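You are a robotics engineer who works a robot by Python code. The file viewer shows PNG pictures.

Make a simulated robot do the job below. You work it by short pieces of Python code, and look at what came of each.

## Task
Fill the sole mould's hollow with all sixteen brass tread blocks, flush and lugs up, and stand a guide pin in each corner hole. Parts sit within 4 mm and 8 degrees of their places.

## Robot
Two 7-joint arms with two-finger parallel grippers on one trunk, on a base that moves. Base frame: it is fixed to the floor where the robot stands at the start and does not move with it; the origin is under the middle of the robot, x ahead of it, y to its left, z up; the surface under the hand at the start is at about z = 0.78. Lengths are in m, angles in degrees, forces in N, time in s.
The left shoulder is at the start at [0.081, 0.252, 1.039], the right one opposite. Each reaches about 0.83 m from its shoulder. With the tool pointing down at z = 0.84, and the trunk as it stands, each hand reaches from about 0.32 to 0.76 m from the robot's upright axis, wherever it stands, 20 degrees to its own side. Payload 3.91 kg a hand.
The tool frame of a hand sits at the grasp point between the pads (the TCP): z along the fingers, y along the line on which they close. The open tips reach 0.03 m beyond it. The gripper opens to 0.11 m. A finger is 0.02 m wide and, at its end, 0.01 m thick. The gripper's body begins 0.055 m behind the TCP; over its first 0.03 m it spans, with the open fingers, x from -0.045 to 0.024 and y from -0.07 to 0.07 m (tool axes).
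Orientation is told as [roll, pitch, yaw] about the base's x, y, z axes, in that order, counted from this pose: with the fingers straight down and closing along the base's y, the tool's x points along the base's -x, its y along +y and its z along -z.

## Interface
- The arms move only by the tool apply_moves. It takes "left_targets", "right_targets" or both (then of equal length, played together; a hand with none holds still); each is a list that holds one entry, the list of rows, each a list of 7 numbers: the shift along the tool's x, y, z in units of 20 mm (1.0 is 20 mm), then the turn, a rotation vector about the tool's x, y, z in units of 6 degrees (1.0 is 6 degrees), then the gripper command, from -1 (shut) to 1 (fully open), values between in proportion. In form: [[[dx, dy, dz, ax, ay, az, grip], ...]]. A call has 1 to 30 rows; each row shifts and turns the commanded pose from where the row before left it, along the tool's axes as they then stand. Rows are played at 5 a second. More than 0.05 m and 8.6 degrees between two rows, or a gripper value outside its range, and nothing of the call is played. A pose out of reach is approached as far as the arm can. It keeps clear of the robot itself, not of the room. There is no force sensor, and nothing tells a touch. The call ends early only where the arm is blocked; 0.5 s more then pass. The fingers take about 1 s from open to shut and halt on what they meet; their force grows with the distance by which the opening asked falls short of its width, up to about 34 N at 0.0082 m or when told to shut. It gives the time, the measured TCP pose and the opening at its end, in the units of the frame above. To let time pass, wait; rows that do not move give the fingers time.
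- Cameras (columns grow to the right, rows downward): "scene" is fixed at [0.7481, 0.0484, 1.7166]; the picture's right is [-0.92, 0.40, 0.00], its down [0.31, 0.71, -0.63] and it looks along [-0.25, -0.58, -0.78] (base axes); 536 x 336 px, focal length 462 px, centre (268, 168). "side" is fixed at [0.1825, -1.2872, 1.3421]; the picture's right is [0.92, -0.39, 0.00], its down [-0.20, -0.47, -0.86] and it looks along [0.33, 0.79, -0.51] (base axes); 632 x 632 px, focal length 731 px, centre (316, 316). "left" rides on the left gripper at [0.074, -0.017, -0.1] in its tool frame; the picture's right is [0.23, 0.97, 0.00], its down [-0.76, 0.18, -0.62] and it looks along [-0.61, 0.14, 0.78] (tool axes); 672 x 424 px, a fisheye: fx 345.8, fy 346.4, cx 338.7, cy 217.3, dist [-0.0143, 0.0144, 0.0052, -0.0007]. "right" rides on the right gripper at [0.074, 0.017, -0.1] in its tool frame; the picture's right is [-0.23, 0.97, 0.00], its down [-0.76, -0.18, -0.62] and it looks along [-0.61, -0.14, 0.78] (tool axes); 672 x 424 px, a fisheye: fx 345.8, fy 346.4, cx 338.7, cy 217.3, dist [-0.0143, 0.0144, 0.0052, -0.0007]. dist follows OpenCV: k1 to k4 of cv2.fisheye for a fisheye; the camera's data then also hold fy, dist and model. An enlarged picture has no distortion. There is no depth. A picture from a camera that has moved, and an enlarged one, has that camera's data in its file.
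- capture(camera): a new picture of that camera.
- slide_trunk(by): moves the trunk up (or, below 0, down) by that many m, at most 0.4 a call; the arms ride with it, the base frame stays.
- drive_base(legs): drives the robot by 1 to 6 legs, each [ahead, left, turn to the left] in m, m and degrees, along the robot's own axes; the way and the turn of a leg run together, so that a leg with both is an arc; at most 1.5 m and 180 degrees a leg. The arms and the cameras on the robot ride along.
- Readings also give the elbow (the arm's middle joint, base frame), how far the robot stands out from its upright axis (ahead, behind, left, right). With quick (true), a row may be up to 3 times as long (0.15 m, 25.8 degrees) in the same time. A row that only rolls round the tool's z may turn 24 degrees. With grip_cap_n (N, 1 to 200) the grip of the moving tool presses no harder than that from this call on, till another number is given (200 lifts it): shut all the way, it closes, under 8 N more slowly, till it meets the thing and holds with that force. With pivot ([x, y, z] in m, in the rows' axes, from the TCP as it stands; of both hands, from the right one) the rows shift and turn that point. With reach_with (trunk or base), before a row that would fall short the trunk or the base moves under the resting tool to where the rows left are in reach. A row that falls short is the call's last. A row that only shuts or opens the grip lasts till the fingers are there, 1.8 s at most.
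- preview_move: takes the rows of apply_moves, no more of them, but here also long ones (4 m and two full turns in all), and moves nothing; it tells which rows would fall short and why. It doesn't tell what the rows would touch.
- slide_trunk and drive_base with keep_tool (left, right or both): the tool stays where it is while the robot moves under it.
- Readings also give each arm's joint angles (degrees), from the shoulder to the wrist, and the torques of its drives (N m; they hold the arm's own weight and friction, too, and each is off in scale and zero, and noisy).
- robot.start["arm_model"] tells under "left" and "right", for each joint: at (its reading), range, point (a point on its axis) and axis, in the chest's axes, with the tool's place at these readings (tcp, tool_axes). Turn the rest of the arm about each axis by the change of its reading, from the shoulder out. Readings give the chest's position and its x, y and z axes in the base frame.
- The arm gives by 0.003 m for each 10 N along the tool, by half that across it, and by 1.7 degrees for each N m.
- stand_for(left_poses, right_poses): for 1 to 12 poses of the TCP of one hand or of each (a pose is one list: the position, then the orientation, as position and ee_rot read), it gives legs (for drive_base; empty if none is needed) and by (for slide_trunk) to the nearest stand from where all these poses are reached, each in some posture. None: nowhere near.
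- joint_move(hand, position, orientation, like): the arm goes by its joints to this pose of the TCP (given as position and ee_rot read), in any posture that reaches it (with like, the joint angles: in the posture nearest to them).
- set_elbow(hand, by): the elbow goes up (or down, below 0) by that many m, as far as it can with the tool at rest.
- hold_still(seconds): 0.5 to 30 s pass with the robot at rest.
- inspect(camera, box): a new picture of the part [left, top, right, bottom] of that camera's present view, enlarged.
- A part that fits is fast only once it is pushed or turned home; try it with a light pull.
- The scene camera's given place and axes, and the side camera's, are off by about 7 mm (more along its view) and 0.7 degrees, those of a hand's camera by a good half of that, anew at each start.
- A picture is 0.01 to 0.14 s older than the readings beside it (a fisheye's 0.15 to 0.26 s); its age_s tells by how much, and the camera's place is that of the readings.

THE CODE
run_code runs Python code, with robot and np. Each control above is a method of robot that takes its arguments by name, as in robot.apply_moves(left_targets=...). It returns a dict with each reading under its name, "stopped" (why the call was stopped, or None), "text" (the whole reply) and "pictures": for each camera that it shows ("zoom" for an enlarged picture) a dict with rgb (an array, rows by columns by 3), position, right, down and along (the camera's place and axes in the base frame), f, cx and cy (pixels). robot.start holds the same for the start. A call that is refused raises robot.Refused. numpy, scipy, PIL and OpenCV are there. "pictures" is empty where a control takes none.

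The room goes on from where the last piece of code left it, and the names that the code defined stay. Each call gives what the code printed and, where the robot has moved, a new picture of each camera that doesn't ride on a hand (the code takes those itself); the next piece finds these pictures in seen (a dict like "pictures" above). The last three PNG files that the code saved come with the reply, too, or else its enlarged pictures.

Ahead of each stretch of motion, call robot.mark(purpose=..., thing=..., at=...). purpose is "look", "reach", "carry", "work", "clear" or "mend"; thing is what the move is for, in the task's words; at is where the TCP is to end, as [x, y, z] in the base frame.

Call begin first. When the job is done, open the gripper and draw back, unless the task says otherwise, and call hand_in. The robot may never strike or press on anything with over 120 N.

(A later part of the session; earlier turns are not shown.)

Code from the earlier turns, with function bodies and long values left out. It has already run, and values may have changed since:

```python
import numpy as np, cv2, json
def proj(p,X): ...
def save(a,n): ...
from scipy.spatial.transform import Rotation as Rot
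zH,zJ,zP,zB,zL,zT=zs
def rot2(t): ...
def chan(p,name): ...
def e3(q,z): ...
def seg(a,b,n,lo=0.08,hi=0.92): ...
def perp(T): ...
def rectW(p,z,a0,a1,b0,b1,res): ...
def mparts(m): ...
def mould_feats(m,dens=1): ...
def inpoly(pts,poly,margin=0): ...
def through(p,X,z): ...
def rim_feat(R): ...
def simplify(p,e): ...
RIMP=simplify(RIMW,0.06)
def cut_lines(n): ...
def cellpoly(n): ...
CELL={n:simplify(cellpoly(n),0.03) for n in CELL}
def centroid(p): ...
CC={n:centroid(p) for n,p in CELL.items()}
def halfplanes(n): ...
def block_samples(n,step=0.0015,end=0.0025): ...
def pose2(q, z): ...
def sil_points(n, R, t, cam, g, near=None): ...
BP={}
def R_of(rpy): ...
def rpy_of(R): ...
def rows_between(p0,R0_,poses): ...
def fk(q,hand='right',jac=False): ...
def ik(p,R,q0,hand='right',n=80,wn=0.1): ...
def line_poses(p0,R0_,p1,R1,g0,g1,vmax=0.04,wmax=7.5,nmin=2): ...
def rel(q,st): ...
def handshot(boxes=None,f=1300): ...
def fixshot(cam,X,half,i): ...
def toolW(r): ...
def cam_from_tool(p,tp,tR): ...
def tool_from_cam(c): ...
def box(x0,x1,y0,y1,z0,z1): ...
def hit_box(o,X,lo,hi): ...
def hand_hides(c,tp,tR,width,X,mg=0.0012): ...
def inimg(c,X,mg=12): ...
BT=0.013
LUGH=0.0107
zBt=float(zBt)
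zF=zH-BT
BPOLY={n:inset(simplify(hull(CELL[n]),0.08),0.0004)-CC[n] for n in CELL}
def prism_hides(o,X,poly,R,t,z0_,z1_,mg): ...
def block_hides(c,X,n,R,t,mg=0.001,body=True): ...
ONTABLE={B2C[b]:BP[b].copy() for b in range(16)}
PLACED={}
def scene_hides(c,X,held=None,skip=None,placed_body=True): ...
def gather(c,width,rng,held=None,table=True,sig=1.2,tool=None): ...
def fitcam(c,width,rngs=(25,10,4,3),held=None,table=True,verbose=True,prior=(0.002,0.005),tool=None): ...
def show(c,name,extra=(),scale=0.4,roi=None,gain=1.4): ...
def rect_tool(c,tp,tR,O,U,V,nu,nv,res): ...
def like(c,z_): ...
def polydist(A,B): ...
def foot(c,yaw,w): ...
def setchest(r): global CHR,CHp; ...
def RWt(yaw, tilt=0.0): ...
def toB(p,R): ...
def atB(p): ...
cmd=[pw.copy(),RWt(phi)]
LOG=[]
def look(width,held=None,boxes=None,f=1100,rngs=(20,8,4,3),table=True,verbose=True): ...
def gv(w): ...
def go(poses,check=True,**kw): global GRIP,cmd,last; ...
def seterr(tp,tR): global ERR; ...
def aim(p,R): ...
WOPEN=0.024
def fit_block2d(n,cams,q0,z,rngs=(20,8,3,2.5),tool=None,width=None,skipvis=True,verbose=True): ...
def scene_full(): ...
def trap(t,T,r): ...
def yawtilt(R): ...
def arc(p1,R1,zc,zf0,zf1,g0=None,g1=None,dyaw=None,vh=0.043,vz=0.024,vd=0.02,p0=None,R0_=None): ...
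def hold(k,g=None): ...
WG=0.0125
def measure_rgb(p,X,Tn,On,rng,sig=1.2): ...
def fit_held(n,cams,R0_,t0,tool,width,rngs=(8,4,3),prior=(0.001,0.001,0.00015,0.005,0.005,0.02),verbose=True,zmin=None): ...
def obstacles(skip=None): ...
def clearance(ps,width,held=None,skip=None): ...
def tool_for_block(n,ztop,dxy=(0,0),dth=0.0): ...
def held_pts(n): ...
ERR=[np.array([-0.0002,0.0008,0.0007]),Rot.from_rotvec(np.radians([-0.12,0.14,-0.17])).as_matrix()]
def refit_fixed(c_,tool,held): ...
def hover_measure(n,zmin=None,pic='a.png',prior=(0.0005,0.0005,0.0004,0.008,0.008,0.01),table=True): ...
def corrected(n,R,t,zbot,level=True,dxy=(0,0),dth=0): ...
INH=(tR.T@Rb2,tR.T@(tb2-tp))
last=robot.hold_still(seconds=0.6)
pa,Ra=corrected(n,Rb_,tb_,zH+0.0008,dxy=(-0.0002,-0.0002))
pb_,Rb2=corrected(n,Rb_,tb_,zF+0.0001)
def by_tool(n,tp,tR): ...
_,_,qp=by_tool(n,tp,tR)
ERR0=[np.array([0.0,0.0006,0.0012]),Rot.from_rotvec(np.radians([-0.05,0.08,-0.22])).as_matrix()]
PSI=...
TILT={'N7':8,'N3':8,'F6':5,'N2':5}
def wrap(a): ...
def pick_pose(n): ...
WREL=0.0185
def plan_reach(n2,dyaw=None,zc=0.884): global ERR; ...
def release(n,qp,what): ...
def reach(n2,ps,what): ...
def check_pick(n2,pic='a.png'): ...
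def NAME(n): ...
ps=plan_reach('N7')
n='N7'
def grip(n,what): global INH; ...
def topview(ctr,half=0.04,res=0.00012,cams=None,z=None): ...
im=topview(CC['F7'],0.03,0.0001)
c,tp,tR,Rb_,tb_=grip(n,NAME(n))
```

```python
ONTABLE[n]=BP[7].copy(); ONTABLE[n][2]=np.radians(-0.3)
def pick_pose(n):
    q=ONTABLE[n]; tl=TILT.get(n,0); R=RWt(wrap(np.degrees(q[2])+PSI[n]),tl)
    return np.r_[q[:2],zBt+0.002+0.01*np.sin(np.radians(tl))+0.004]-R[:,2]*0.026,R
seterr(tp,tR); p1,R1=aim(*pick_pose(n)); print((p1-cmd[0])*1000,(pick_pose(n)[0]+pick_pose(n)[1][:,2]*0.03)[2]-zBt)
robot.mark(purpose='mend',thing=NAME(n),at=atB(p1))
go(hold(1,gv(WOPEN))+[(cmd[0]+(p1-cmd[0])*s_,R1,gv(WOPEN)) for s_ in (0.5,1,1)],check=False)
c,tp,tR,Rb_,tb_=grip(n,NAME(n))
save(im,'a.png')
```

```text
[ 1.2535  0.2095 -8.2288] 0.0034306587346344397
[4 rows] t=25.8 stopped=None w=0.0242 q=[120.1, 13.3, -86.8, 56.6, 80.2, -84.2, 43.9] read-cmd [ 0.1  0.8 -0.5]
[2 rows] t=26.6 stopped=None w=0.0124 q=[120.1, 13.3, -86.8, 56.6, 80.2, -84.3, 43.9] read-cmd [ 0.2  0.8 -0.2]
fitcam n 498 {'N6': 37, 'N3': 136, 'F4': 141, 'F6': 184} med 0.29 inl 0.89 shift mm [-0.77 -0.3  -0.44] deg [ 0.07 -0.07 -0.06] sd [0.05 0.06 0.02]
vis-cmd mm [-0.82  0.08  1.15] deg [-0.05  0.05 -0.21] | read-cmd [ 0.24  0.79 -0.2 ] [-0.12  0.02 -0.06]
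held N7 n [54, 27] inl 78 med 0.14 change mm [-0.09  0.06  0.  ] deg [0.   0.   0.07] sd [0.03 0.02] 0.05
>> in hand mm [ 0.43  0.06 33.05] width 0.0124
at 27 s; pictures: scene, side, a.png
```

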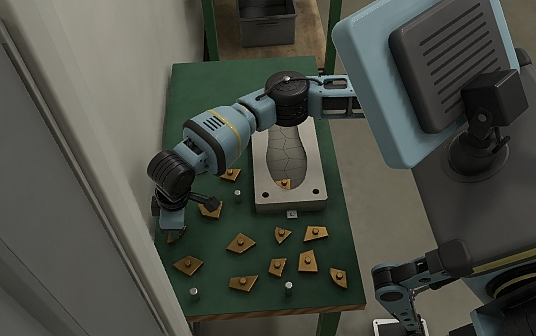

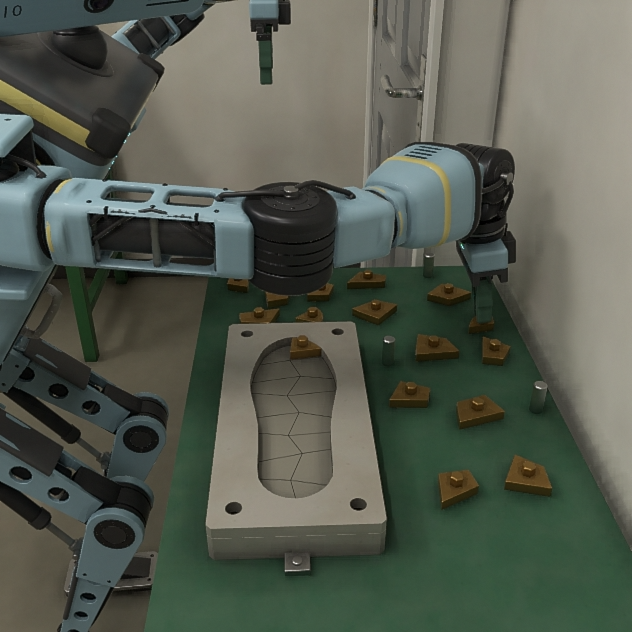

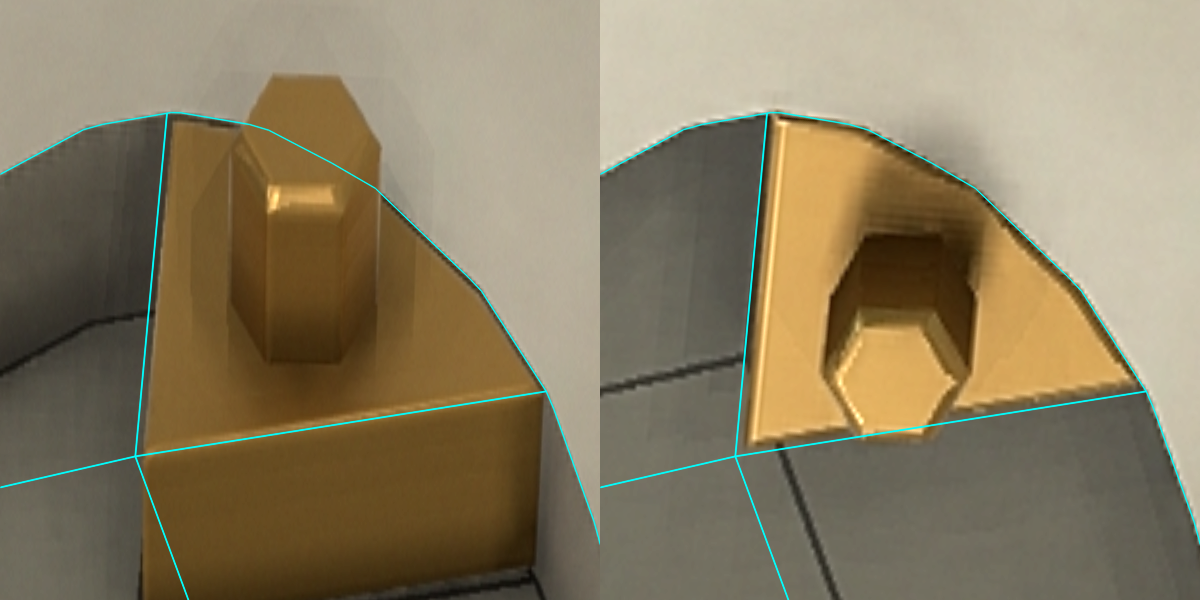

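```python
RIMC=(RIMP*1000).astype(np.float32).reshape(-1,1,2)
def dense(poly,step=0.002):
    return np.concatenate([seg(poly[i],poly[(i+1)%len(poly)],max(2,int(np.linalg.norm(poly[i]-poly[(i+1)%len(poly)])/step)+2),0,1)[0] for i in range(len(poly))])
def sdist(pts,poly):
    E=np.roll(poly,-1,0)-poly; t=np.clip(((pts[:,None]-poly)*E).sum(2)/np.maximum((E*E).sum(1),1e-14),0,1); D=pts[:,None]-poly-t[...,None]*E
    d=np.linalg.norm(D,axis=2).min(1)
    y=pts[:,1:2]; x=pts[:,0:1]; A=poly; B=np.roll(poly,-1,0)
    cr=((A[:,1]>y)!=(B[:,1]>y))&(x<(B[:,0]-A[:,0])*(y-A[:,1])/np.where(np.abs(B[:,1]-A[:,1])<1e-12,1e-12,B[:,1]-A[:,1])+A[:,0])
    return np.where(cr.sum(1)%2==1,-d,d)
def gap(n,dxy,dth=0.0):
    p=BPOLY[n]@rot2(dth).T+CC[n]+dxy; g_=-sdist(dense(p,0.004),RIMP).max()
    for k,q in PLACED.items():
        if k!=n and np.linalg.norm(q[:2]-CC[n])<0.075:
            o=BPOLY[k]@rot2(q[2]).T+q[:2]; g_=min(g_,sdist(p,o).min(),sdist(o,p).min())
    return g_
def entry_offset(n,rmax=0.0009,cap=0.001):
    best=(-1,None,0)
    for x in np.arange(-rmax,rmax+1e-9,0.0001):
        for y in np.arange(-rmax,rmax+1e-9,0.0001):
            r_=np.hypot(x,y)
            if r_>rmax+1e-9: continue
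            g_=gap(n,np.array([x,y])); sc_=min(g_,cap)-0.12*r_
            if sc_>best[0]: best=(sc_,np.array([x,y]),g_)
    print('entry offset mm',(best[1]*1000).round(2),'gap',round(best[2]*1000,2),'gap at centre',round(gap(n,np.zeros(2))*1000,2))
    return best[1]
def carry(n,dyaw=None,zc=0.893):
    global ERR,EO
    EO=entry_offset(n); ERR=[ERR0[0].copy(),ERR0[1].copy()]
    p1,R1=aim(*tool_for_block(n,zH+BT+0.0022,EO))
    ps=arc(p1+[0,0,0.004],R1,zc,0.860,0.886,dyaw=dyaw)
    ps=ps[:-1]+[(p1+[0,0,0.004],R1,-1.0),(p1+[0,0,0.001],R1,-1.0),(p1,R1,-1.0)]
    cl_=clearance(ps[:-2],WG,held_pts(n)); print('rows',len(ps),'clear',cl_)
    assert cl_[0][1]>3.5
    robot.mark(purpose='carry',thing=NAME(n),at=atB(tool_for_block(n,zH)[0]))
    ps=ps+[ps[-1]]*2
    if len(ps)>30: go(ps[:len(ps)-6]); go(ps[len(ps)-6:])
    else: go(ps)
    out=hover_measure(n); R,t=out[3:]
    print('>> gap now',round(gap(n,(t+R@[0,0,-BT])[:2]-CC[n],np.arctan2(R[1,0],R[0,0]))*1000,2))
    return out
c,tp,tR,Rb_,tb_=carry(n)
```

```text
entry offset mm [ 0.3 -0.6] gap 0.85 gap at centre 0.4
rows 15 clear [('mould', 5.0), ('F7lug', 7.8), ('N3', 27.2)]
[17 rows] t=30.1 stopped=None w=0.0122 q=[121.3, 56.8, -82.2, 138.1, 85.5, -93.7, 81.2] read-cmd [ 0.7 -0.9 -0. ]
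fitcam n 2317 {'line': 673, 'hole': 245, 'outer': 214, 'rim': 373, 'N4': 66, 'F0': 94, 'F5': 219, 'N5': 116, 'F2': 126, 'F1': 191} med 0.14 inl 0.96 shift mm [0.9  0.15 0.06] deg [-0.1   0.14 -0.24] sd [0.01 0.01 0.01]
vis-cmd mm [0.59 0.23 1.06] deg [-0.15  0.22 -0.46] | read-cmd [ 0.73 -0.87 -0.01] [-0.12  0.15 -0.3 ]
held N7 n [97, 144, 55] inl 288 med 0.18 change mm [ 0.08  0.05 -0.14] deg [0.11 0.21 0.06] sd [0.02 0.02] 0.04
>> block bottom - cell mm [ 0.81 -1.  ] above top 1.91 rpy [ 0.01  0.35 -0.18]
>> gap now 0.25
at 30 s; pictures: scene, side, a.png
```

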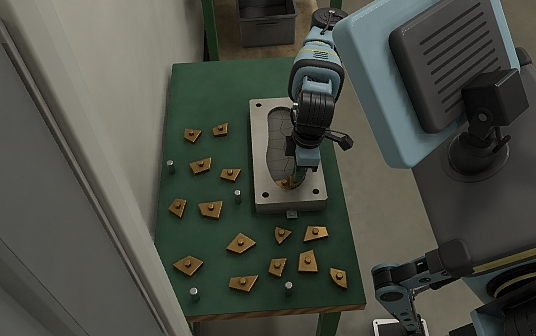

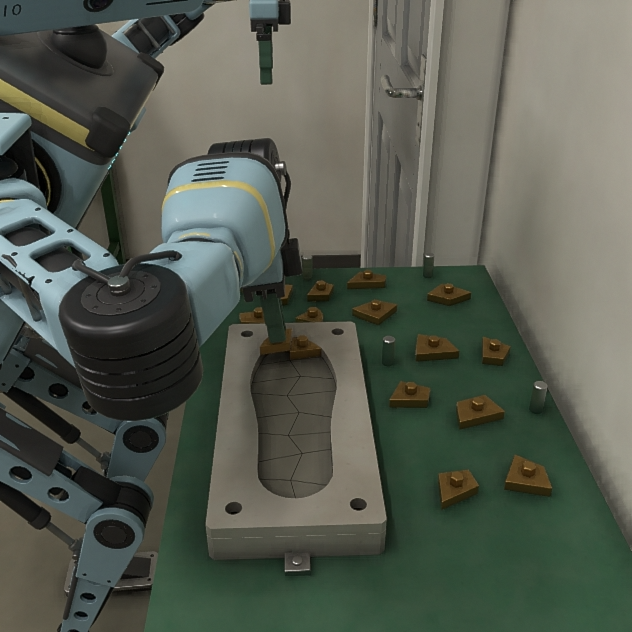

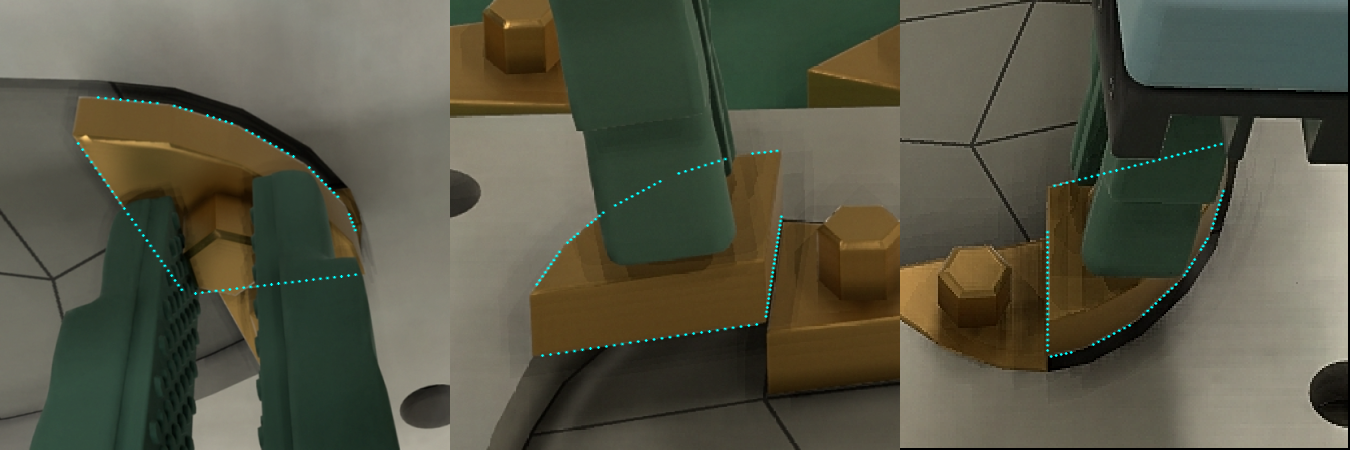

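```python
def tilt_of(R): return np.degrees(np.arccos(np.clip(R[2,2],-1,1)))
def enter(n,R,t,tp,tR,depth=0.004):
    global INH
    seterr(tp,tR); INH=(tR.T@R,tR.T@(t-tp)); lv=tilt_of(R)>0.6
    pa,Ra=corrected(n,R,t,zH+0.0012,level=lv,dxy=EO); pb_,_=corrected(n,R,t,zH-depth,level=lv,dxy=EO)
    go([(pa,Ra,-1.0)]+[(pa+(pb_-pa)*s_,Ra,-1.0) for s_ in (0.3,0.7,1,1,1)],check=False)
    c,tp,tR=look(WG,held=(n,(ERR[1]@cmd[1])@INH[0],cmd[0]+ERR[0]+(ERR[1]@cmd[1])@INH[1]),verbose=False)
    dz=(tp-cmd[0]-ERR[0])[2]; print('>> entered? lag mm',((tp-cmd[0]-ERR[0])*1000).round(2),'turn',Rot.from_matrix(tR@(ERR[1]@cmd[1]).T).as_rotvec(degrees=True).round(2),'inl',c['inl'].round(2))
    R,t,qp=by_tool(n,tp,tR); 
    return c,tp,tR,R,t,dz
def slipcheck(n,c,tp,tR,ref):
    """how far the gripped block has moved in the hand camera's picture since the hover"""
    pts=np.array([(x,y,0) for x in (-0.006,0.006) for y in (-0.004,0.004)]+[(x,y,LUGH) for x in (-0.006,0.006) for y in (-0.004,0.004)])
    X=tp+(pts@INH[0].T+INH[1])@tR.T; uv=proj(c,X); x0,y0=(uv.min(0)).astype(int); x1,y1=(uv.max(0)).astype(int)
    A=chan(ref,'g')[y0:y1,x0:x1]; B=chan(c,'g')[y0-25:y1+25,x0-25:x1+25]
    m_=cv2.matchTemplate(B,A,cv2.TM_CCOEFF_NORMED); j=np.unravel_index(m_.argmax(),m_.shape)
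    print('>> slip px',j[1]-25,j[0]-25,'match',round(float(m_.max()),2)); return np.hypot(j[1]-25,j[0]-25)
def seat(n,R,t,tp,tR,final=(0,0)):
    seterr(tp,tR)
    pb_,Rb2=corrected(n,R,t,zF-0.0003,level=False,dxy=np.array(final)); p0=cmd[0].copy()
    go([(p0+(pb_-p0)*s_,Rb2,-1.0) for s_ in (0.35,0.75,1,1,1)],check=False)
    c,tp,tR=look(WG,held=(n,(ERR[1]@cmd[1])@INH[0],cmd[0]+ERR[0]+(ERR[1]@cmd[1])@INH[1]),verbose=False)
    R,t,qp=by_tool(n,tp,tR); return c,tp,tR,R,t,qp
ch=c
c,tp,tR,Rb_,tb_,dz=enter(n,Rb_,tb_,tp,tR); sl=slipcheck(n,c,tp,tR,ch)
assert dz<0.0012 and sl<3
c,tp,tR,Rb_,tb_,qp=seat(n,Rb_,tb_,tp,tR); slipcheck(n,c,tp,tR,ch)
save(topview(CC[n],0.03,0.00013),'a.png')
```

```text
[6 rows] t=31.4 stopped=None w=0.0122 q=[120.6, 56.7, -82.6, 138.2, 84.5, -93.3, 80.9] read-cmd [ 1.3  1.3 -0.3]
>> entered? lag mm [-0.04  0.78  1.13] turn [ 0.01 -0.01  0.33] inl 0.95
>> by hand pose: bottom - cell mm [0.27 0.22] above floor 10.14 rpy [0.03 0.34 0.33]
>> slip px 0 0 match 0.96
[5 rows] t=32.5 stopped=None w=0.0122 q=[119.3, 57.0, -83.4, 138.5, 82.6, -92.6, 81.5] read-cmd [-0.5 -0.7  2. ]
>> by hand pose: bottom - cell mm [-0.41 -0.73] above floor -0.3 rpy [ 0.01  0.3  -0.21]
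>> slip px 0 -1 match 0.93
at 33 s; pictures: scene, side, a.png
```

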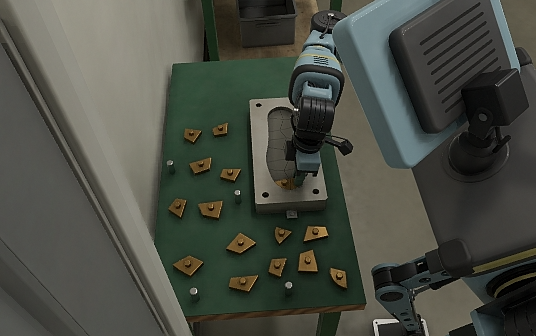

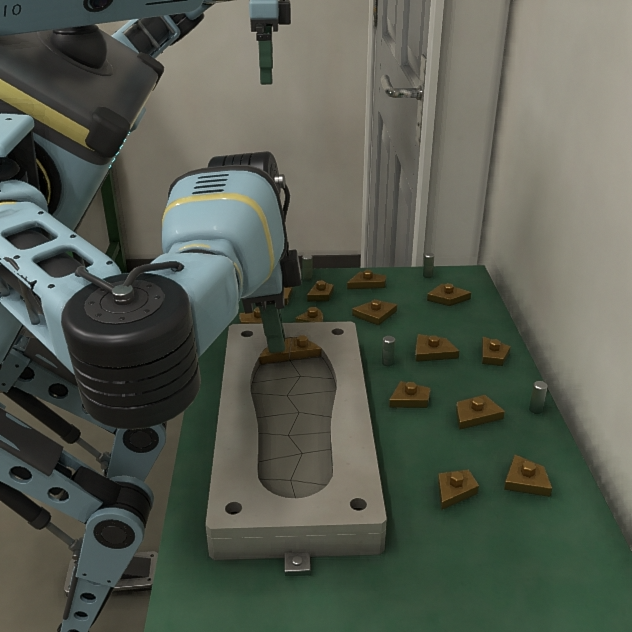

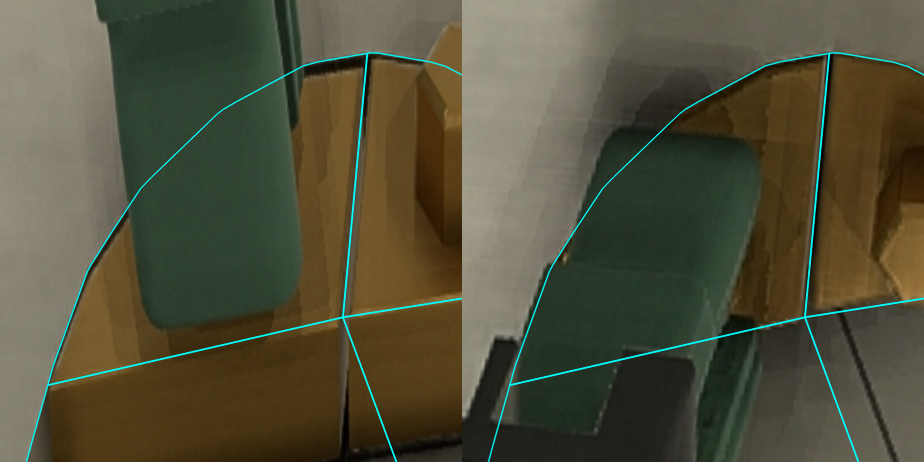

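```python
def nudge(n,R,t,tp,tR,final):
    seterr(tp,tR); bot=t+R@[0,0,-BT]; d=np.r_[CC[n]+final-bot[:2],0]
    robot.mark(purpose='work',thing=NAME(n)+', pressed home',at=atB(cmd[0]+d))
    go([(cmd[0]+d,cmd[1].copy(),-1.0)]*3,check=False)
    c,tp,tR=look(WG,held=(n,(ERR[1]@cmd[1])@INH[0],cmd[0]+ERR[0]+(ERR[1]@cmd[1])@INH[1]),verbose=False)
    R,t,qp=by_tool(n,tp,tR); return c,tp,tR,R,t,qp
c,tp,tR,Rb_,tb_,qp=nudge(n,Rb_,tb_,tp,tR,np.array([0.0,0.0002]))
for L in LOG: print((L[0]*1000).round(1),((L[2]-L[0])*1000).round(2),Rot.from_matrix(L[3]@L[1].T).as_rotvec(degrees=True).round(2))
save(topview(CC[n],0.03,0.00013),'a.png')
```

```text
[3 rows] t=33.2 stopped=None w=0.0122 q=[119.3, 56.8, -83.4, 138.5, 82.6, -92.6, 81.5] read-cmd [-0.3  0.3  0.9]
>> by hand pose: bottom - cell mm [-0.31  0.22] above floor -0.3 rpy [ 0.01  0.32 -0.16]
[138.9 -34.1 925. ] [-0.56  1.39  0.52] [-0.    0.16 -0.23]
[139.5 -35.4 825.6] [-0.06  0.14 -0.03] [-0.16  0.22 -0.12]
[148.8  -5.9 826.2] [-0.36  1.28  2.47] [-0.14  0.09 -0.17]
[148.8  -5.9 826.2] [-0.36  1.28  2.47] [-0.14  0.09 -0.17]
[148.8  -5.9 826.2] [-0.24  1.33  1.46] [-0.17  0.09 -0.17]
[ 13.  124.3 872.9] [-0.76  0.55  1.38] [-0.    0.03 -0.28]
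[ 13.4 124.5 870.7] [-0.2   0.6   1.69] [ 0.21  0.16 -0.23]
[ 13.4 124.5 870.7] [-0.05  0.52  1.47] [ 0.21  0.17 -0.26]
[ 12.7 124.6 856.4] [0.12 0.88 1.33] [-0.16 -0.1  -0.25]
[268.  224.9 834.2] [-0.14  0.37  1.51] [-0.12  0.12 -0.14]
[268.  224.9 834.2] [-0.34  0.09  1.46] [-0.03  0.02 -0.14]
[269.2 225.1 826. ] [-0.82  0.08  1.15] [-0.05  0.05 -0.21]
[-22.6 119.5 871.1] [0.59 0.23 1.06] [-0.15  0.22 -0.46]
[-23.1 119.9 865.2] [0.56 1.01 2.2 ] [-0.14  0.21 -0.12]
[-23.4 119.7 854.8] [0.13 0.3  2.19] [-0.15  0.17 -0.33]
[-23.  120.6 854.8] [-0.17  0.31  2.2 ] [-0.15  0.19 -0.28]
at 33 s; pictures: scene, side, a.png
```

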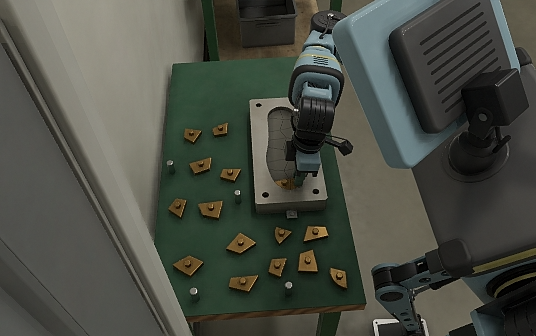

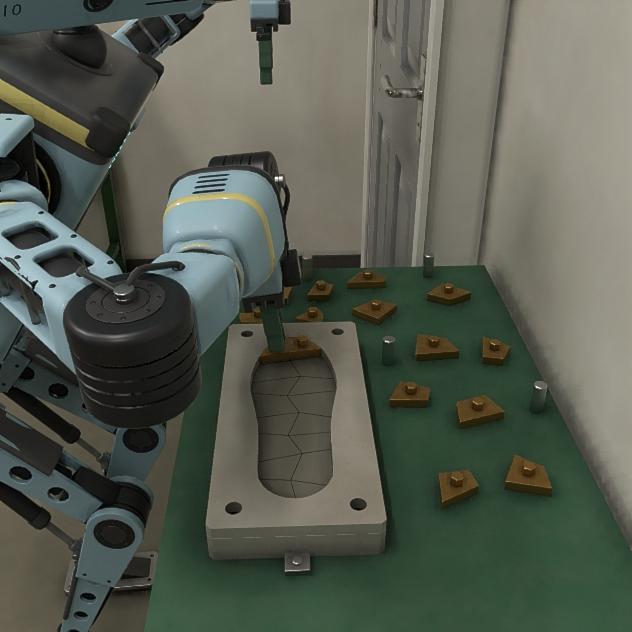

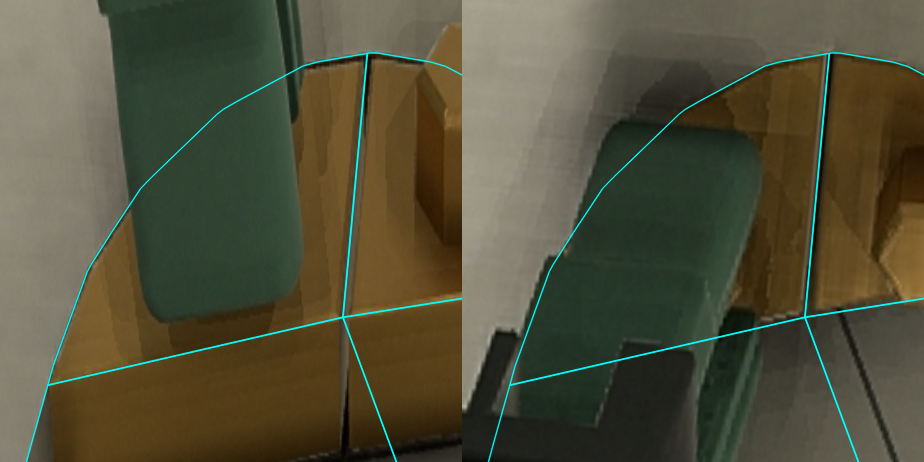

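```python
ERR0=[np.array([-0.0001,0.0005,0.0014]),Rot.from_rotvec(np.radians([-0.1,0.1,-0.24])).as_matrix()]
def seat(n,R,t,tp,tR,final=(0,0.0003)):
    seterr(tp,tR)
    pb_,Rb2=corrected(n,R,t,zF-0.0007,level=False,dxy=np.array(final)); p0=cmd[0].copy()
    go([(p0+(pb_-p0)*s_,Rb2,-1.0) for s_ in (0.35,0.75,1,1,1)],check=False)
    c,tp,tR=look(WG,held=(n,(ERR[1]@cmd[1])@INH[0],cmd[0]+ERR[0]+(ERR[1]@cmd[1])@INH[1]),verbose=False)
    R,t,qp=by_tool(n,tp,tR); return c,tp,tR,R,t,qp
def intrusion(n,qp):
    """how far the block reaches over its lines into cells that are still empty"""
    p=dense(BPOLY[n]@rot2(qp[2]).T+qp[:2],0.004); w=-1
    for k in CELL:
        if k!=n and k not in PLACED and np.linalg.norm(CC[k]-CC[n])<0.075: w=max(w,-sdist(p,CELL[k]).min())
    return w
def fetch(n2,dyaw=None):
    global n,c,tp,tR,Rb_,tb_
    PLACED[n]=qp
    ps=plan_reach(n2,dyaw); cl_=clearance(ps[1:],WOPEN); print('reach rows',len(ps),cl_)
    t=robot.preview_move(right_targets=[rows_between(cmd[0],cmd[1],ps)])['text']; assert 'every row' in t,t
    release(n,qp,NAME(n)); n=n2; reach(n,ps,NAME(n))
    c,tp,tR,inl=check_pick(n); pp,RR_=pick_pose(n); d=RR_.T@(tp-pp)
    assert inl>25 and abs(d[0])<0.0025 and abs(d[1])<0.003 and abs(d[2])<0.0016,'pick check'
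    c,tp,tR,Rb_,tb_=grip(n,NAME(n))
def put(dyaw=None):
    global c,tp,tR,Rb_,tb_,qp,ch
    c,tp,tR,Rb_,tb_=carry(n,dyaw); ch=c
    bot=tb_+Rb_@[0,0,-BT]; assert np.linalg.norm(bot[:2]-CC[n]-EO)<0.002 and bot[2]-zH>0.0003,'hover check'
    finish()
def finish():
    global c,tp,tR,Rb_,tb_,qp
    c,tp,tR,Rb_,tb_,dz=enter(n,Rb_,tb_,tp,tR); sl=slipcheck(n,c,tp,tR,ch)
    assert (tb_[2]-BT)<zH-0.0022 and sl<3,'entry check'
    c,tp,tR,Rb_,tb_,qp=seat(n,Rb_,tb_,tp,tR); sl=slipcheck(n,c,tp,tR,ch)
    assert (tb_[2]-BT)<zF+0.0006 and sl<4,'seat check'
    w=intrusion(n,qp); print('>> intrusion',round(w*1000,2))
    if w>0.00005:
        c,tp,tR,Rb_,tb_,qp=nudge(n,Rb_,tb_,tp,tR,np.array([0,0.0003])); print('>> intrusion',round(intrusion(n,qp)*1000,2))
    save(topview(CC[n],0.04,0.00016),'a.png')
fetch('F6'); put()
```

```text
reach rows 14 [('F6', 0.5), ('mould', 4.5), ('F6lug', 5.3)]
[1 rows] t=33.8 stopped=None w=0.018 q=[119.1, 56.8, -83.5, 138.5, 82.4, -92.5, 81.5] read-cmd [-0.9 -0.6 -0.6]
[16 rows] t=37.2 stopped=None w=0.0242 q=[119.3, 5.8, -85.1, 55.3, 83.0, -85.9, 10.1] read-cmd [-0.2  0.1  0.7]
fitcam n 339 {'N3': 69, 'F4': 25, 'F6': 92, 'N5': 153} med 0.42 inl 0.84 shift mm [-1.1  -1.86 -0.23] deg [ 0.24 -0.12 -0.03] sd [0.07 0.12 0.03]
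vis-cmd mm [-0.98 -1.    1.5 ] deg [ 0.14 -0.02 -0.27] | read-cmd [-0.18  0.11  0.66] [-0.04  0.02 -0.13]
F6 n 117 inl 104 pose [240.38 306.93] 38.62 change [ 0.85 -0.59] -0.56
>> hand - pick pose (tool axes) mm [ 1.62 -0.61 -0.24] deg [ 0.24 -0.12 -0.03]
[2 rows] t=38.0 stopped=None w=0.0125 q=[119.3, 5.8, -85.1, 55.3, 82.9, -85.9, 10.1] read-cmd [-0.2  0.1  0.7]
fitcam n 253 {'N3': 72, 'F4': 25, 'N5': 156} med 0.4 inl 0.8 shift mm [-0.62 -1.37 -0.13] deg [ 0.02  0.04 -0.06] sd [0.18 0.17 0.05]
vis-cmd mm [-0.74 -0.92  1.24] deg [-0.08  0.14 -0.3 ] | read-cmd [-0.18  0.11  0.66] [-0.11 -0.04 -0.14]
held F6 n [118, 23] inl 125 med 0.17 change mm [ 0.68 -0.47  0.01] deg [-0.01  0.01 -0.16] sd [0.02 0.01] 0.05
>> in hand mm [-1.04 -0.79 32.81] width 0.0125
entry offset mm [-0.6 -0.2] gap 1.0 gap at centre 0.4
rows 15 clear [('mould', 4.7), ('F7lug', 7.1), ('N7lug', 13.0)]
[17 rows] t=41.5 stopped=None w=0.0125 q=[120.6, 58.4, -81.8, 127.9, 87.4, -93.5, 69.0] read-cmd [ 0.5 -0.3  0.9]
fitcam n 2537 {'line': 740, 'hole': 198, 'outer': 258, 'rim': 469, 'N1': 80, 'F4': 7, 'N4': 220, 'F0': 159, 'F5': 75, 'N5': 148, 'F2': 103, 'F1': 80} med 0.21 inl 0.92 shift mm [ 0.2  -0.11 -0.38] deg [0.04 0.   0.05] sd [0.01 0.01 0.01]
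vis-cmd mm [0.11 0.53 1.01] deg [-0.06  0.1  -0.19] | read-cmd [ 0.51 -0.26  0.87] [-0.04  0.2   0.05]
held F6 n [135, 202, 112] inl 397 med 0.2 change mm [-0.25  0.84 -0.15] deg [0.11 0.6  0.18] sd [0.01 0.01] 0.05
>> block bottom - cell mm [-0.78  0.74] above top 1.65 rpy [0.15 0.61 0.23]
>> gap now -0.0
[6 rows] t=42.8 stopped=None w=0.0125 q=[119.9, 58.8, -82.1, 128.3, 86.1, -92.9, 69.0] read-cmd [2.1 0.2 0.4]
>> entered? lag mm [ 0.51 -0.09  0.02] turn [0.13 0.14 0.25] inl 0.91
>> by hand pose: bottom - cell mm [-0.19 -0.17] above floor 9.01 rpy [0.13 0.14 0.25]
>> slip px 0 0 match 0.99
[5 rows] t=43.9 stopped=None w=0.0125 q=[118.7, 58.7, -82.6, 128.4, 84.8, -92.1, 69.7] read-cmd [-0.1 -0.3  0.3]
>> by hand pose: bottom - cell mm [-0.71  0.34] above floor -0.13 rpy [ 0.14  0.14 -0.24]
>> slip px 0 0 match 0.97
>> intrusion 0.19
[3 rows] t=44.6 stopped=None w=0.0125 q=[118.7, 58.7, -82.6, 128.2, 84.8, -92.1, 69.5] read-cmd [-0.6  0.1  0.4]
>> by hand pose: bottom - cell mm [0.11 0.04] above floor -0.15 rpy [ 0.1   0.18 -0.28]
>> intrusion -0.32
at 45 s; pictures: scene, side, a.png
```

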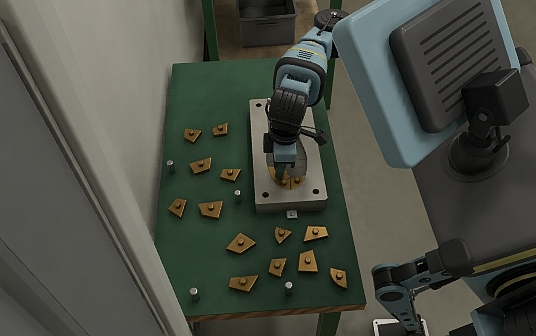

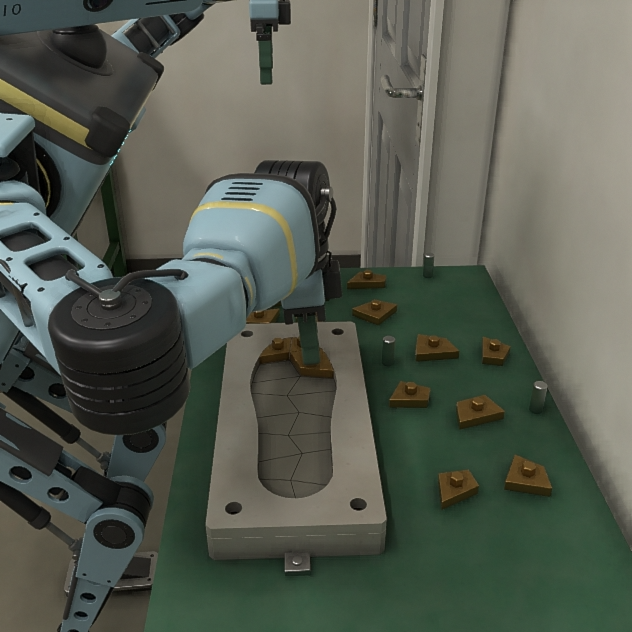

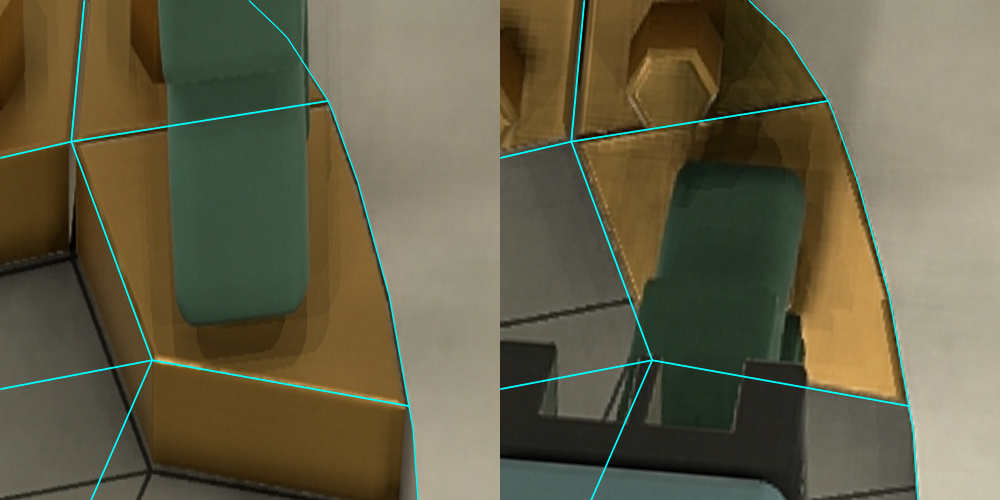

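```python
for L in LOG[-4:]: print((L[0]*1000).round(1),((L[2]-L[0])*1000).round(2),Rot.from_matrix(L[3]@L[1].T).as_rotvec(degrees=True).round(2))
ERRM=[np.array([0.00015,0.0005,0.0015]),np.radians([-0.05,0.15,-0.22])]
def blend(tp,tR,w=0.3):
    global ERR
    e=tp-cmd[0]; r_=Rot.from_matrix(tR@cmd[1].T).as_rotvec()
    ERR=[ERRM[0]+w*(e-ERRM[0]),Rot.from_rotvec(ERRM[1]+w*(r_-ERRM[1])).as_matrix()]
def aim_block(n,zbot,dxy,level):
    Ra=ERR[1]@cmd[1]; Rblk=Ra@INH[0]
    dR=Rblk.T if level else Rot.from_euler('z',-np.arctan2(Rblk[1,0],Rblk[0,0])).as_matrix()
    Ra=dR@Ra; p=np.r_[CC[n]+dxy,zbot]-Ra@(INH[1]+INH[0]@[0,0,-BT])
    return aim(p,Ra)
def relook(n):
    return look(WG,held=(n,(ERR[1]@cmd[1])@INH[0],cmd[0]+ERR[0]+(ERR[1]@cmd[1])@INH[1]),verbose=False)
def enter(n,R,t,tp,tR,depth=0.004):
    global INH
    INH=(tR.T@R,tR.T@(t-tp)); blend(tp,tR); lv=tilt_of(R)>0.7
    pb_,Ra=aim_block(n,zH-depth,EO,lv); pa=pb_.copy(); pa[2]=cmd[0][2]-0.0003
    go([(pa,Ra,-1.0)]+[(pa+(pb_-pa)*s_,Ra,-1.0) for s_ in (0.3,0.7,1,1,1)],check=False)
    c,tp,tR=relook(n)
    dz=(tp-cmd[0]-ERR[0])[2]; print('>> entered? vis-cmd',((tp-cmd[0])*1000).round(2),Rot.from_matrix(tR@cmd[1].T).as_rotvec(degrees=True).round(2),'inl',c['inl'].round(2))
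    R,t,qp=by_tool(n,tp,tR)
    return c,tp,tR,R,t,dz
def seat(n,R,t,tp,tR,final=(0,0.0003)):
    blend(tp,tR)
    pb_,Rb2=aim_block(n,zF-0.0007,np.array(final),False); p0=cmd[0].copy()
    go([(p0+(pb_-p0)*s_,Rb2,-1.0) for s_ in (0.35,0.75,1,1,1)],check=False)
    c,tp,tR=relook(n); print('>> seated vis-cmd',((tp-cmd[0])*1000).round(2),Rot.from_matrix(tR@cmd[1].T).as_rotvec(degrees=True).round(2),'inl',c['inl'].round(2))
    R,t,qp=by_tool(n,tp,tR); return c,tp,tR,R,t,qp
_grip=grip
def grip(n,what):
    global INH
    out=_grip(n,what); INH[1][1]=0.00008
    return out
fetch('N6'); put()
```

```text
[ 20.1  92.2 870.7] [0.11 0.53 1.01] [-0.06  0.1  -0.19]
[ 19.8  91.4 865. ] [0.62 0.44 1.02] [0.07 0.24 0.06]
[ 20.   91.9 855.3] [-0.08  0.49  1.6 ] [ 0.08  0.25 -0.18]
[ 20.7  91.9 855.3] [0.06 0.25 1.58] [ 0.05  0.29 -0.22]
reach rows 11 [('N6', 0.5), ('F6lug', 5.2), ('N6lug', 5.3)]
[1 rows] t=45.4 stopped=None w=0.0182 q=[118.7, 58.7, -82.6, 128.2, 84.7, -92.1, 69.5] read-cmd [-0.5  0.1 -0. ]
[13 rows] t=48.1 stopped=None w=0.0243 q=[118.2, 40.4, -84.4, 71.6, 85.4, -90.6, 24.7] read-cmd [ 0.  -0.3  0.1]
fitcam n 863 {'N2': 183, 'N1': 118, 'N6': 142, 'F3': 124, 'N3': 117, 'F4': 179} med 0.38 inl 0.87 shift mm [-0.95  0.28  0.31] deg [-0.06 -0.02  0.18] sd [0.04 0.03 0.02]
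vis-cmd mm [-0.99  0.9   1.74] deg [-0.16  0.08 -0.06] | read-cmd [ 0.02 -0.27  0.13] [-0.1   0.1   0.19]
N6 n 142 inl 139 pose [219.16  24.8 ] 6.39 change [-0.02 -0.02] 0.13
>> hand - pick pose (tool axes) mm [ 0.84  0.5  -0.34] deg [-0.06 -0.02  0.18]
[2 rows] t=49.1 stopped=None w=0.0125 q=[118.2, 40.4, -84.4, 71.7, 85.4, -90.6, 24.7] read-cmd [ 0.1 -0.2  0.2]
fitcam n 737 {'N2': 190, 'N1': 126, 'F3': 121, 'N3': 117, 'F4': 183} med 0.4 inl 0.83 shift mm [-0.91  0.35  0.32] deg [-0.05 -0.04  0.17] sd [0.04 0.04 0.02]
vis-cmd mm [-0.91  0.99  1.79] deg [-0.15  0.06 -0.07] | read-cmd [ 0.11 -0.23  0.23] [-0.    0.11  0.19]
held N6 n [150, 133] inl 283 med 0.17 change mm [-0.01 -0.05 -0.2 ] deg [-0.01 -0.46  0.16] sd [0.02 0.01] 0.04
>> in hand mm [-0.71 -0.05 32.59] width 0.0125
entry offset mm [ 0.3 -0.7] gap 0.81 gap at centre 0.4
rows 14 clear [('mould', 4.7), ('N7lug', 9.2), ('F6lug', 11.7)]
[16 rows] t=52.4 stopped=None w=0.0125 q=[119.7, 61.9, -81.2, 132.7, 92.9, -95.2, 71.0] read-cmd [-0.1  0.3  0.8]
fitcam n 2199 {'line': 604, 'hole': 185, 'outer': 244, 'rim': 458, 'N4': 30, 'F0': 159, 'F5': 215, 'N5': 72, 'F2': 115, 'F1': 117} med 0.16 inl 0.94 shift mm [ 1.11 -0.36  0.01] deg [ 0.19  0.09 -0.08] sd [0.02 0.01 0.01]
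vis-cmd mm [0.83 0.39 1.24] deg [ 0.09  0.19 -0.32] | read-cmd [-0.1   0.25  0.78] [ 0.1   0.08 -0.26]
held N6 n [145, 213, 132] inl 423 med 0.3 change mm [ 0.01 -0.04  0.1 ] deg [ 0.33  0.25 -0.18] sd [0.02 0.01] 0.04
>> block bottom - cell mm [ 1.12 -0.62] above top 2.14 rpy [ 0.52  0.34 -0.26]
>> gap now 0.12
[6 rows] t=53.7 stopped=None w=0.0125 q=[118.9, 61.9, -81.6, 132.9, 91.8, -94.6, 70.5] read-cmd [ 0.2 -0.   0.4]
>> entered? vis-cmd [0.85 0.56 1.03] [ 0.08  0.18 -0.01] inl 0.93
>> by hand pose: bottom - cell mm [ 0.78 -0.53] above floor 8.61 rpy [0.51 0.33 0.24]
>> slip px 0 0 match 0.99
[5 rows] t=54.8 stopped=None w=0.0125 q=[117.8, 61.9, -82.2, 133.1, 90.3, -93.9, 70.7] read-cmd [ 0.5 -1.1  1.3]
>> seated vis-cmd [0.3  0.39 2.09] [0.03 0.15 0.06] inl 0.93
>> by hand pose: bottom - cell mm [-0.05  0.2 ] above floor 0.03 rpy [0.46 0.3  0.22]
>> slip px 0 0 match 0.98
>> intrusion -0.49
at 55 s; pictures: scene, side, a.png
```

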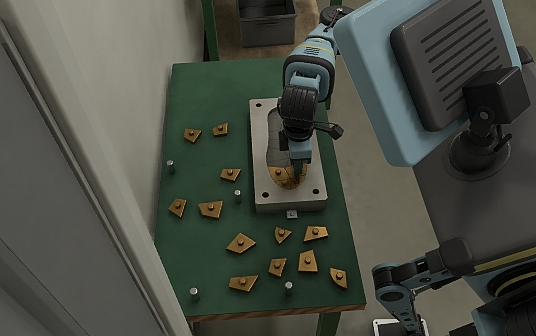

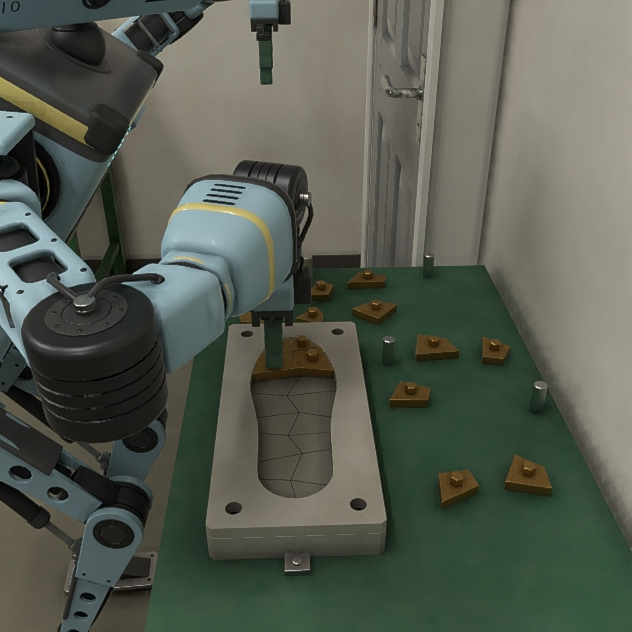

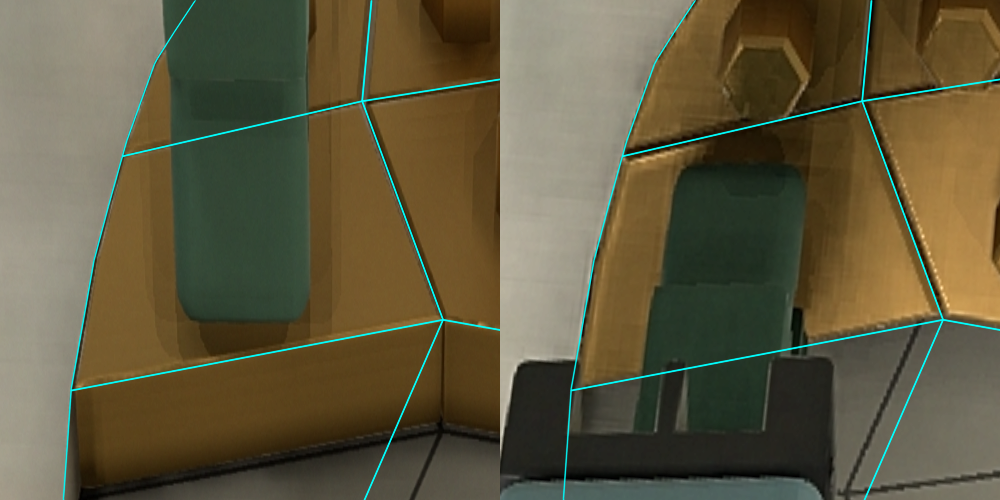

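```python
PSI.update({'F5':120,'N5':-60,'F4':120,'N4':60,'F3':60,'N3':-60,'F2':-60,'N2':0,'F1':120,'N1':-60,'N0':-120,'F0':-60})
def yaw_now(): return yawtilt(cmd[1])[0]
def carry(n,dyaw=None,zc=0.893):
    global ERR,EO
    EO=entry_offset(n); ERR=[ERRM[0].copy(),Rot.from_rotvec(ERRM[1]).as_matrix()]
    p1,R1=aim(*tool_for_block(n,zH+BT+0.0022,EO))
    ps=arc(p1+[0,0,0.004],R1,zc,0.860,0.886,dyaw=PSI[n]-yaw_now())
    ps=ps[:-1]+[(p1+[0,0,0.004],R1,-1.0),(p1+[0,0,0.001],R1,-1.0),(p1,R1,-1.0)]
    cl_=clearance(ps[:-2],WG,held_pts(n)); print('rows',len(ps),'clear',cl_)
    assert cl_[0][1]>3.5
    robot.mark(purpose='carry',thing=NAME(n),at=atB(tool_for_block(n,zH)[0]))
    ps=ps+[ps[-1]]*2
    if len(ps)>30: go(ps[:30]); go(ps[30:],check=False)
    else: go(ps)
    out=hover_measure(n); R,t=out[3:]
    print('>> gap now',round(gap(n,(t+R@[0,0,-BT])[:2]-CC[n],np.arctan2(R[1,0],R[0,0]))*1000,2))
    return out
def dy_to(n2): return wrap(np.degrees(ONTABLE[n2][2])+PSI[n2])-yaw_now()
def dry(n2):
    """preview reach + carry for the next block as long rows"""
    pp,RR_=pick_pose(n2); y0=yaw_now(); y1=y0+dy_to(n2); y2=PSI[n2]; tl=TILT.get(n2,0); ps=[]
    for s_ in np.linspace(0,1,6): ps.append((np.r_[(cmd[0]+(pp-cmd[0])*s_)[:2],0.885],RWt(y0+(y1-y0)*s_,tl*s_),0))
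    ps.append((pp,RR_,0)); e=np.r_[CC[n2],0.857]
    for s_ in np.linspace(0,1,8): ps.append((np.r_[(pp+(e-pp)*s_)[:2],0.893],RWt(y1+(y2-y1)*s_,tl),0))
    ps.append((e,RWt(y2,tl),0))
    t=robot.preview_move(right_targets=[rows_between(cmd[0],cmd[1],ps)])['text']; print('dry',n2,round(y0),round(y1),y2,t); return 'every row' in t
assert dry('F5')
fetch('F5',dy_to('F5')); put()
```

```text
dry F5 0 -56 120 every row is in reach
reach rows 13 [('F5', 0.5), ('N6lug', 5.3), ('F5lug', 5.6)]
[1 rows] t=55.4 stopped=None w=0.0184 q=[117.7, 61.9, -82.2, 133.1, 90.3, -93.8, 70.7] read-cmd [ 0.5 -1.1  1.4]
[15 rows] t=58.5 stopped=None w=0.0243 q=[119.5, 30.8, -90.3, 129.4, 85.7, -90.4, 154.6] read-cmd [-0.8 -0.6 -0.2]
fitcam n 600 {'N4': 66, 'F0': 81, 'F5': 74, 'N5': 101, 'F2': 98, 'F1': 180} med 0.47 inl 0.8 shift mm [ 0.   -1.3  -0.87] deg [-0.04 -0.03  0.21] sd [0.05 0.09 0.05]
vis-cmd mm [ 0.22 -0.76  0.59] deg [-0.14  0.07 -0.03] | read-cmd [-0.82 -0.58 -0.17] [-0.1  0.1  0.1]
F5 n 74 inl 74 pose [-47.91 248.34] -176.09 change [-0.05  0.03] 0.07
>> hand - pick pose (tool axes) mm [-1.22 -0.44  0.81] deg [-0.04 -0.03  0.21]
[2 rows] t=59.3 stopped=None w=0.0121 q=[119.6, 30.8, -90.3, 129.4, 85.7, -90.4, 154.7] read-cmd [-0.8 -0.6 -0.1]
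fitcam n 519 {'N4': 58, 'F0': 81, 'N5': 100, 'F2': 103, 'F1': 177} med 0.51 inl 0.81 shift mm [-0.16 -1.38 -0.92] deg [-0.01 -0.1   0.19] sd [0.06 0.09 0.07]
vis-cmd mm [ 0.17 -0.81  0.54] deg [-0.11 -0.   -0.05] | read-cmd [-0.82 -0.58 -0.07] [-0.1  0.1  0.1]
held F5 n [165, 148] inl 287 med 0.19 change mm [0.   0.13 0.01] deg [-0.    0.   -0.28] sd [0.01 0.01] 0.03
>> in hand mm [ 1.37  0.08 31.13] width 0.0121
entry offset mm [-0.7 -0.2] gap 1.04 gap at centre 0.4
rows 29 clear [('mould', 4.6), ('F6lug', 13.8), ('N6lug', 13.8)]
[30 rows] t=65.4 stopped=None w=0.0121 q=[116.1, 62.5, -77.1, 123.8, 90.7, -97.1, -59.5] read-cmd [ 0.9 -0.6  0.2]
[1 rows] t=65.7 stopped=None w=0.0121 q=[116.2, 62.5, -77.1, 123.8, 90.7, -97.2, -59.5] read-cmd [ 0.8 -0.6  0.3]
fitcam n 1423 {'line': 331, 'hole': 53, 'outer': 203, 'rim': 243, 'F3': 171, 'N3': 73, 'F4': 243, 'N4': 106} med 0.32 inl 0.79 shift mm [-1.02 -0.21 -0.8 ] deg [-0.01 -0.01 -0.03] sd [0.02 0.02 0.01]
vis-cmd mm [-0.81  0.28  0.68] deg [-0.06  0.14 -0.25] | read-cmd [ 0.79 -0.6   0.34] [-0.08  0.27 -0.1 ]
held F5 n [164, 161, 156] inl 415 med 0.24 change mm [-0.02  0.02 -0.12] deg [0.1  0.19 0.08] sd [0.02 0.02] 0.05
>> block bottom - cell mm [-1.71 -0.39] above top 1.26 rpy [0.09 0.18 0.05]
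>> gap now 1.27
[6 rows] t=67.0 stopped=None w=0.0121 q=[115.4, 62.4, -77.4, 123.7, 89.8, -96.5, -59.6] read-cmd [ 1.  -0.3 -0.9]
>> entered? vis-cmd [-0.57  1.06  0.86] [-0.06  0.09 -0.2 ] inl 0.77
>> by hand pose: bottom - cell mm [-1.08  0.43] above floor 8.61 rpy [0.09 0.13 0.03]
>> slip px 0 0 match 0.99
[5 rows] t=68.1 stopped=None w=0.0121 q=[114.4, 62.5, -77.8, 123.7, 88.7, -95.7, -59.7] read-cmd [-0.7 -0.1  0.6]
>> seated vis-cmd [-0.74  0.27  1.9 ] [-0.04  0.1  -0.15] inl 0.77
>> by hand pose: bottom - cell mm [-0.65 -0.08] above floor -0.1 rpy [0.11 0.15 0.07]
>> slip px 0 0 match 0.97
>> intrusion 0.18
[3 rows] t=68.8 stopped=None w=0.0121 q=[114.4, 62.2, -77.8, 123.5, 88.7, -95.8, -59.6] read-cmd [ 0.6 -0.3  1.6]
>> by hand pose: bottom - cell mm [0.13 0.68] above floor -0.09 rpy [0.07 0.17 0.07]
>> intrusion -0.24
at 69 s; pictures: scene, side, a.png
```

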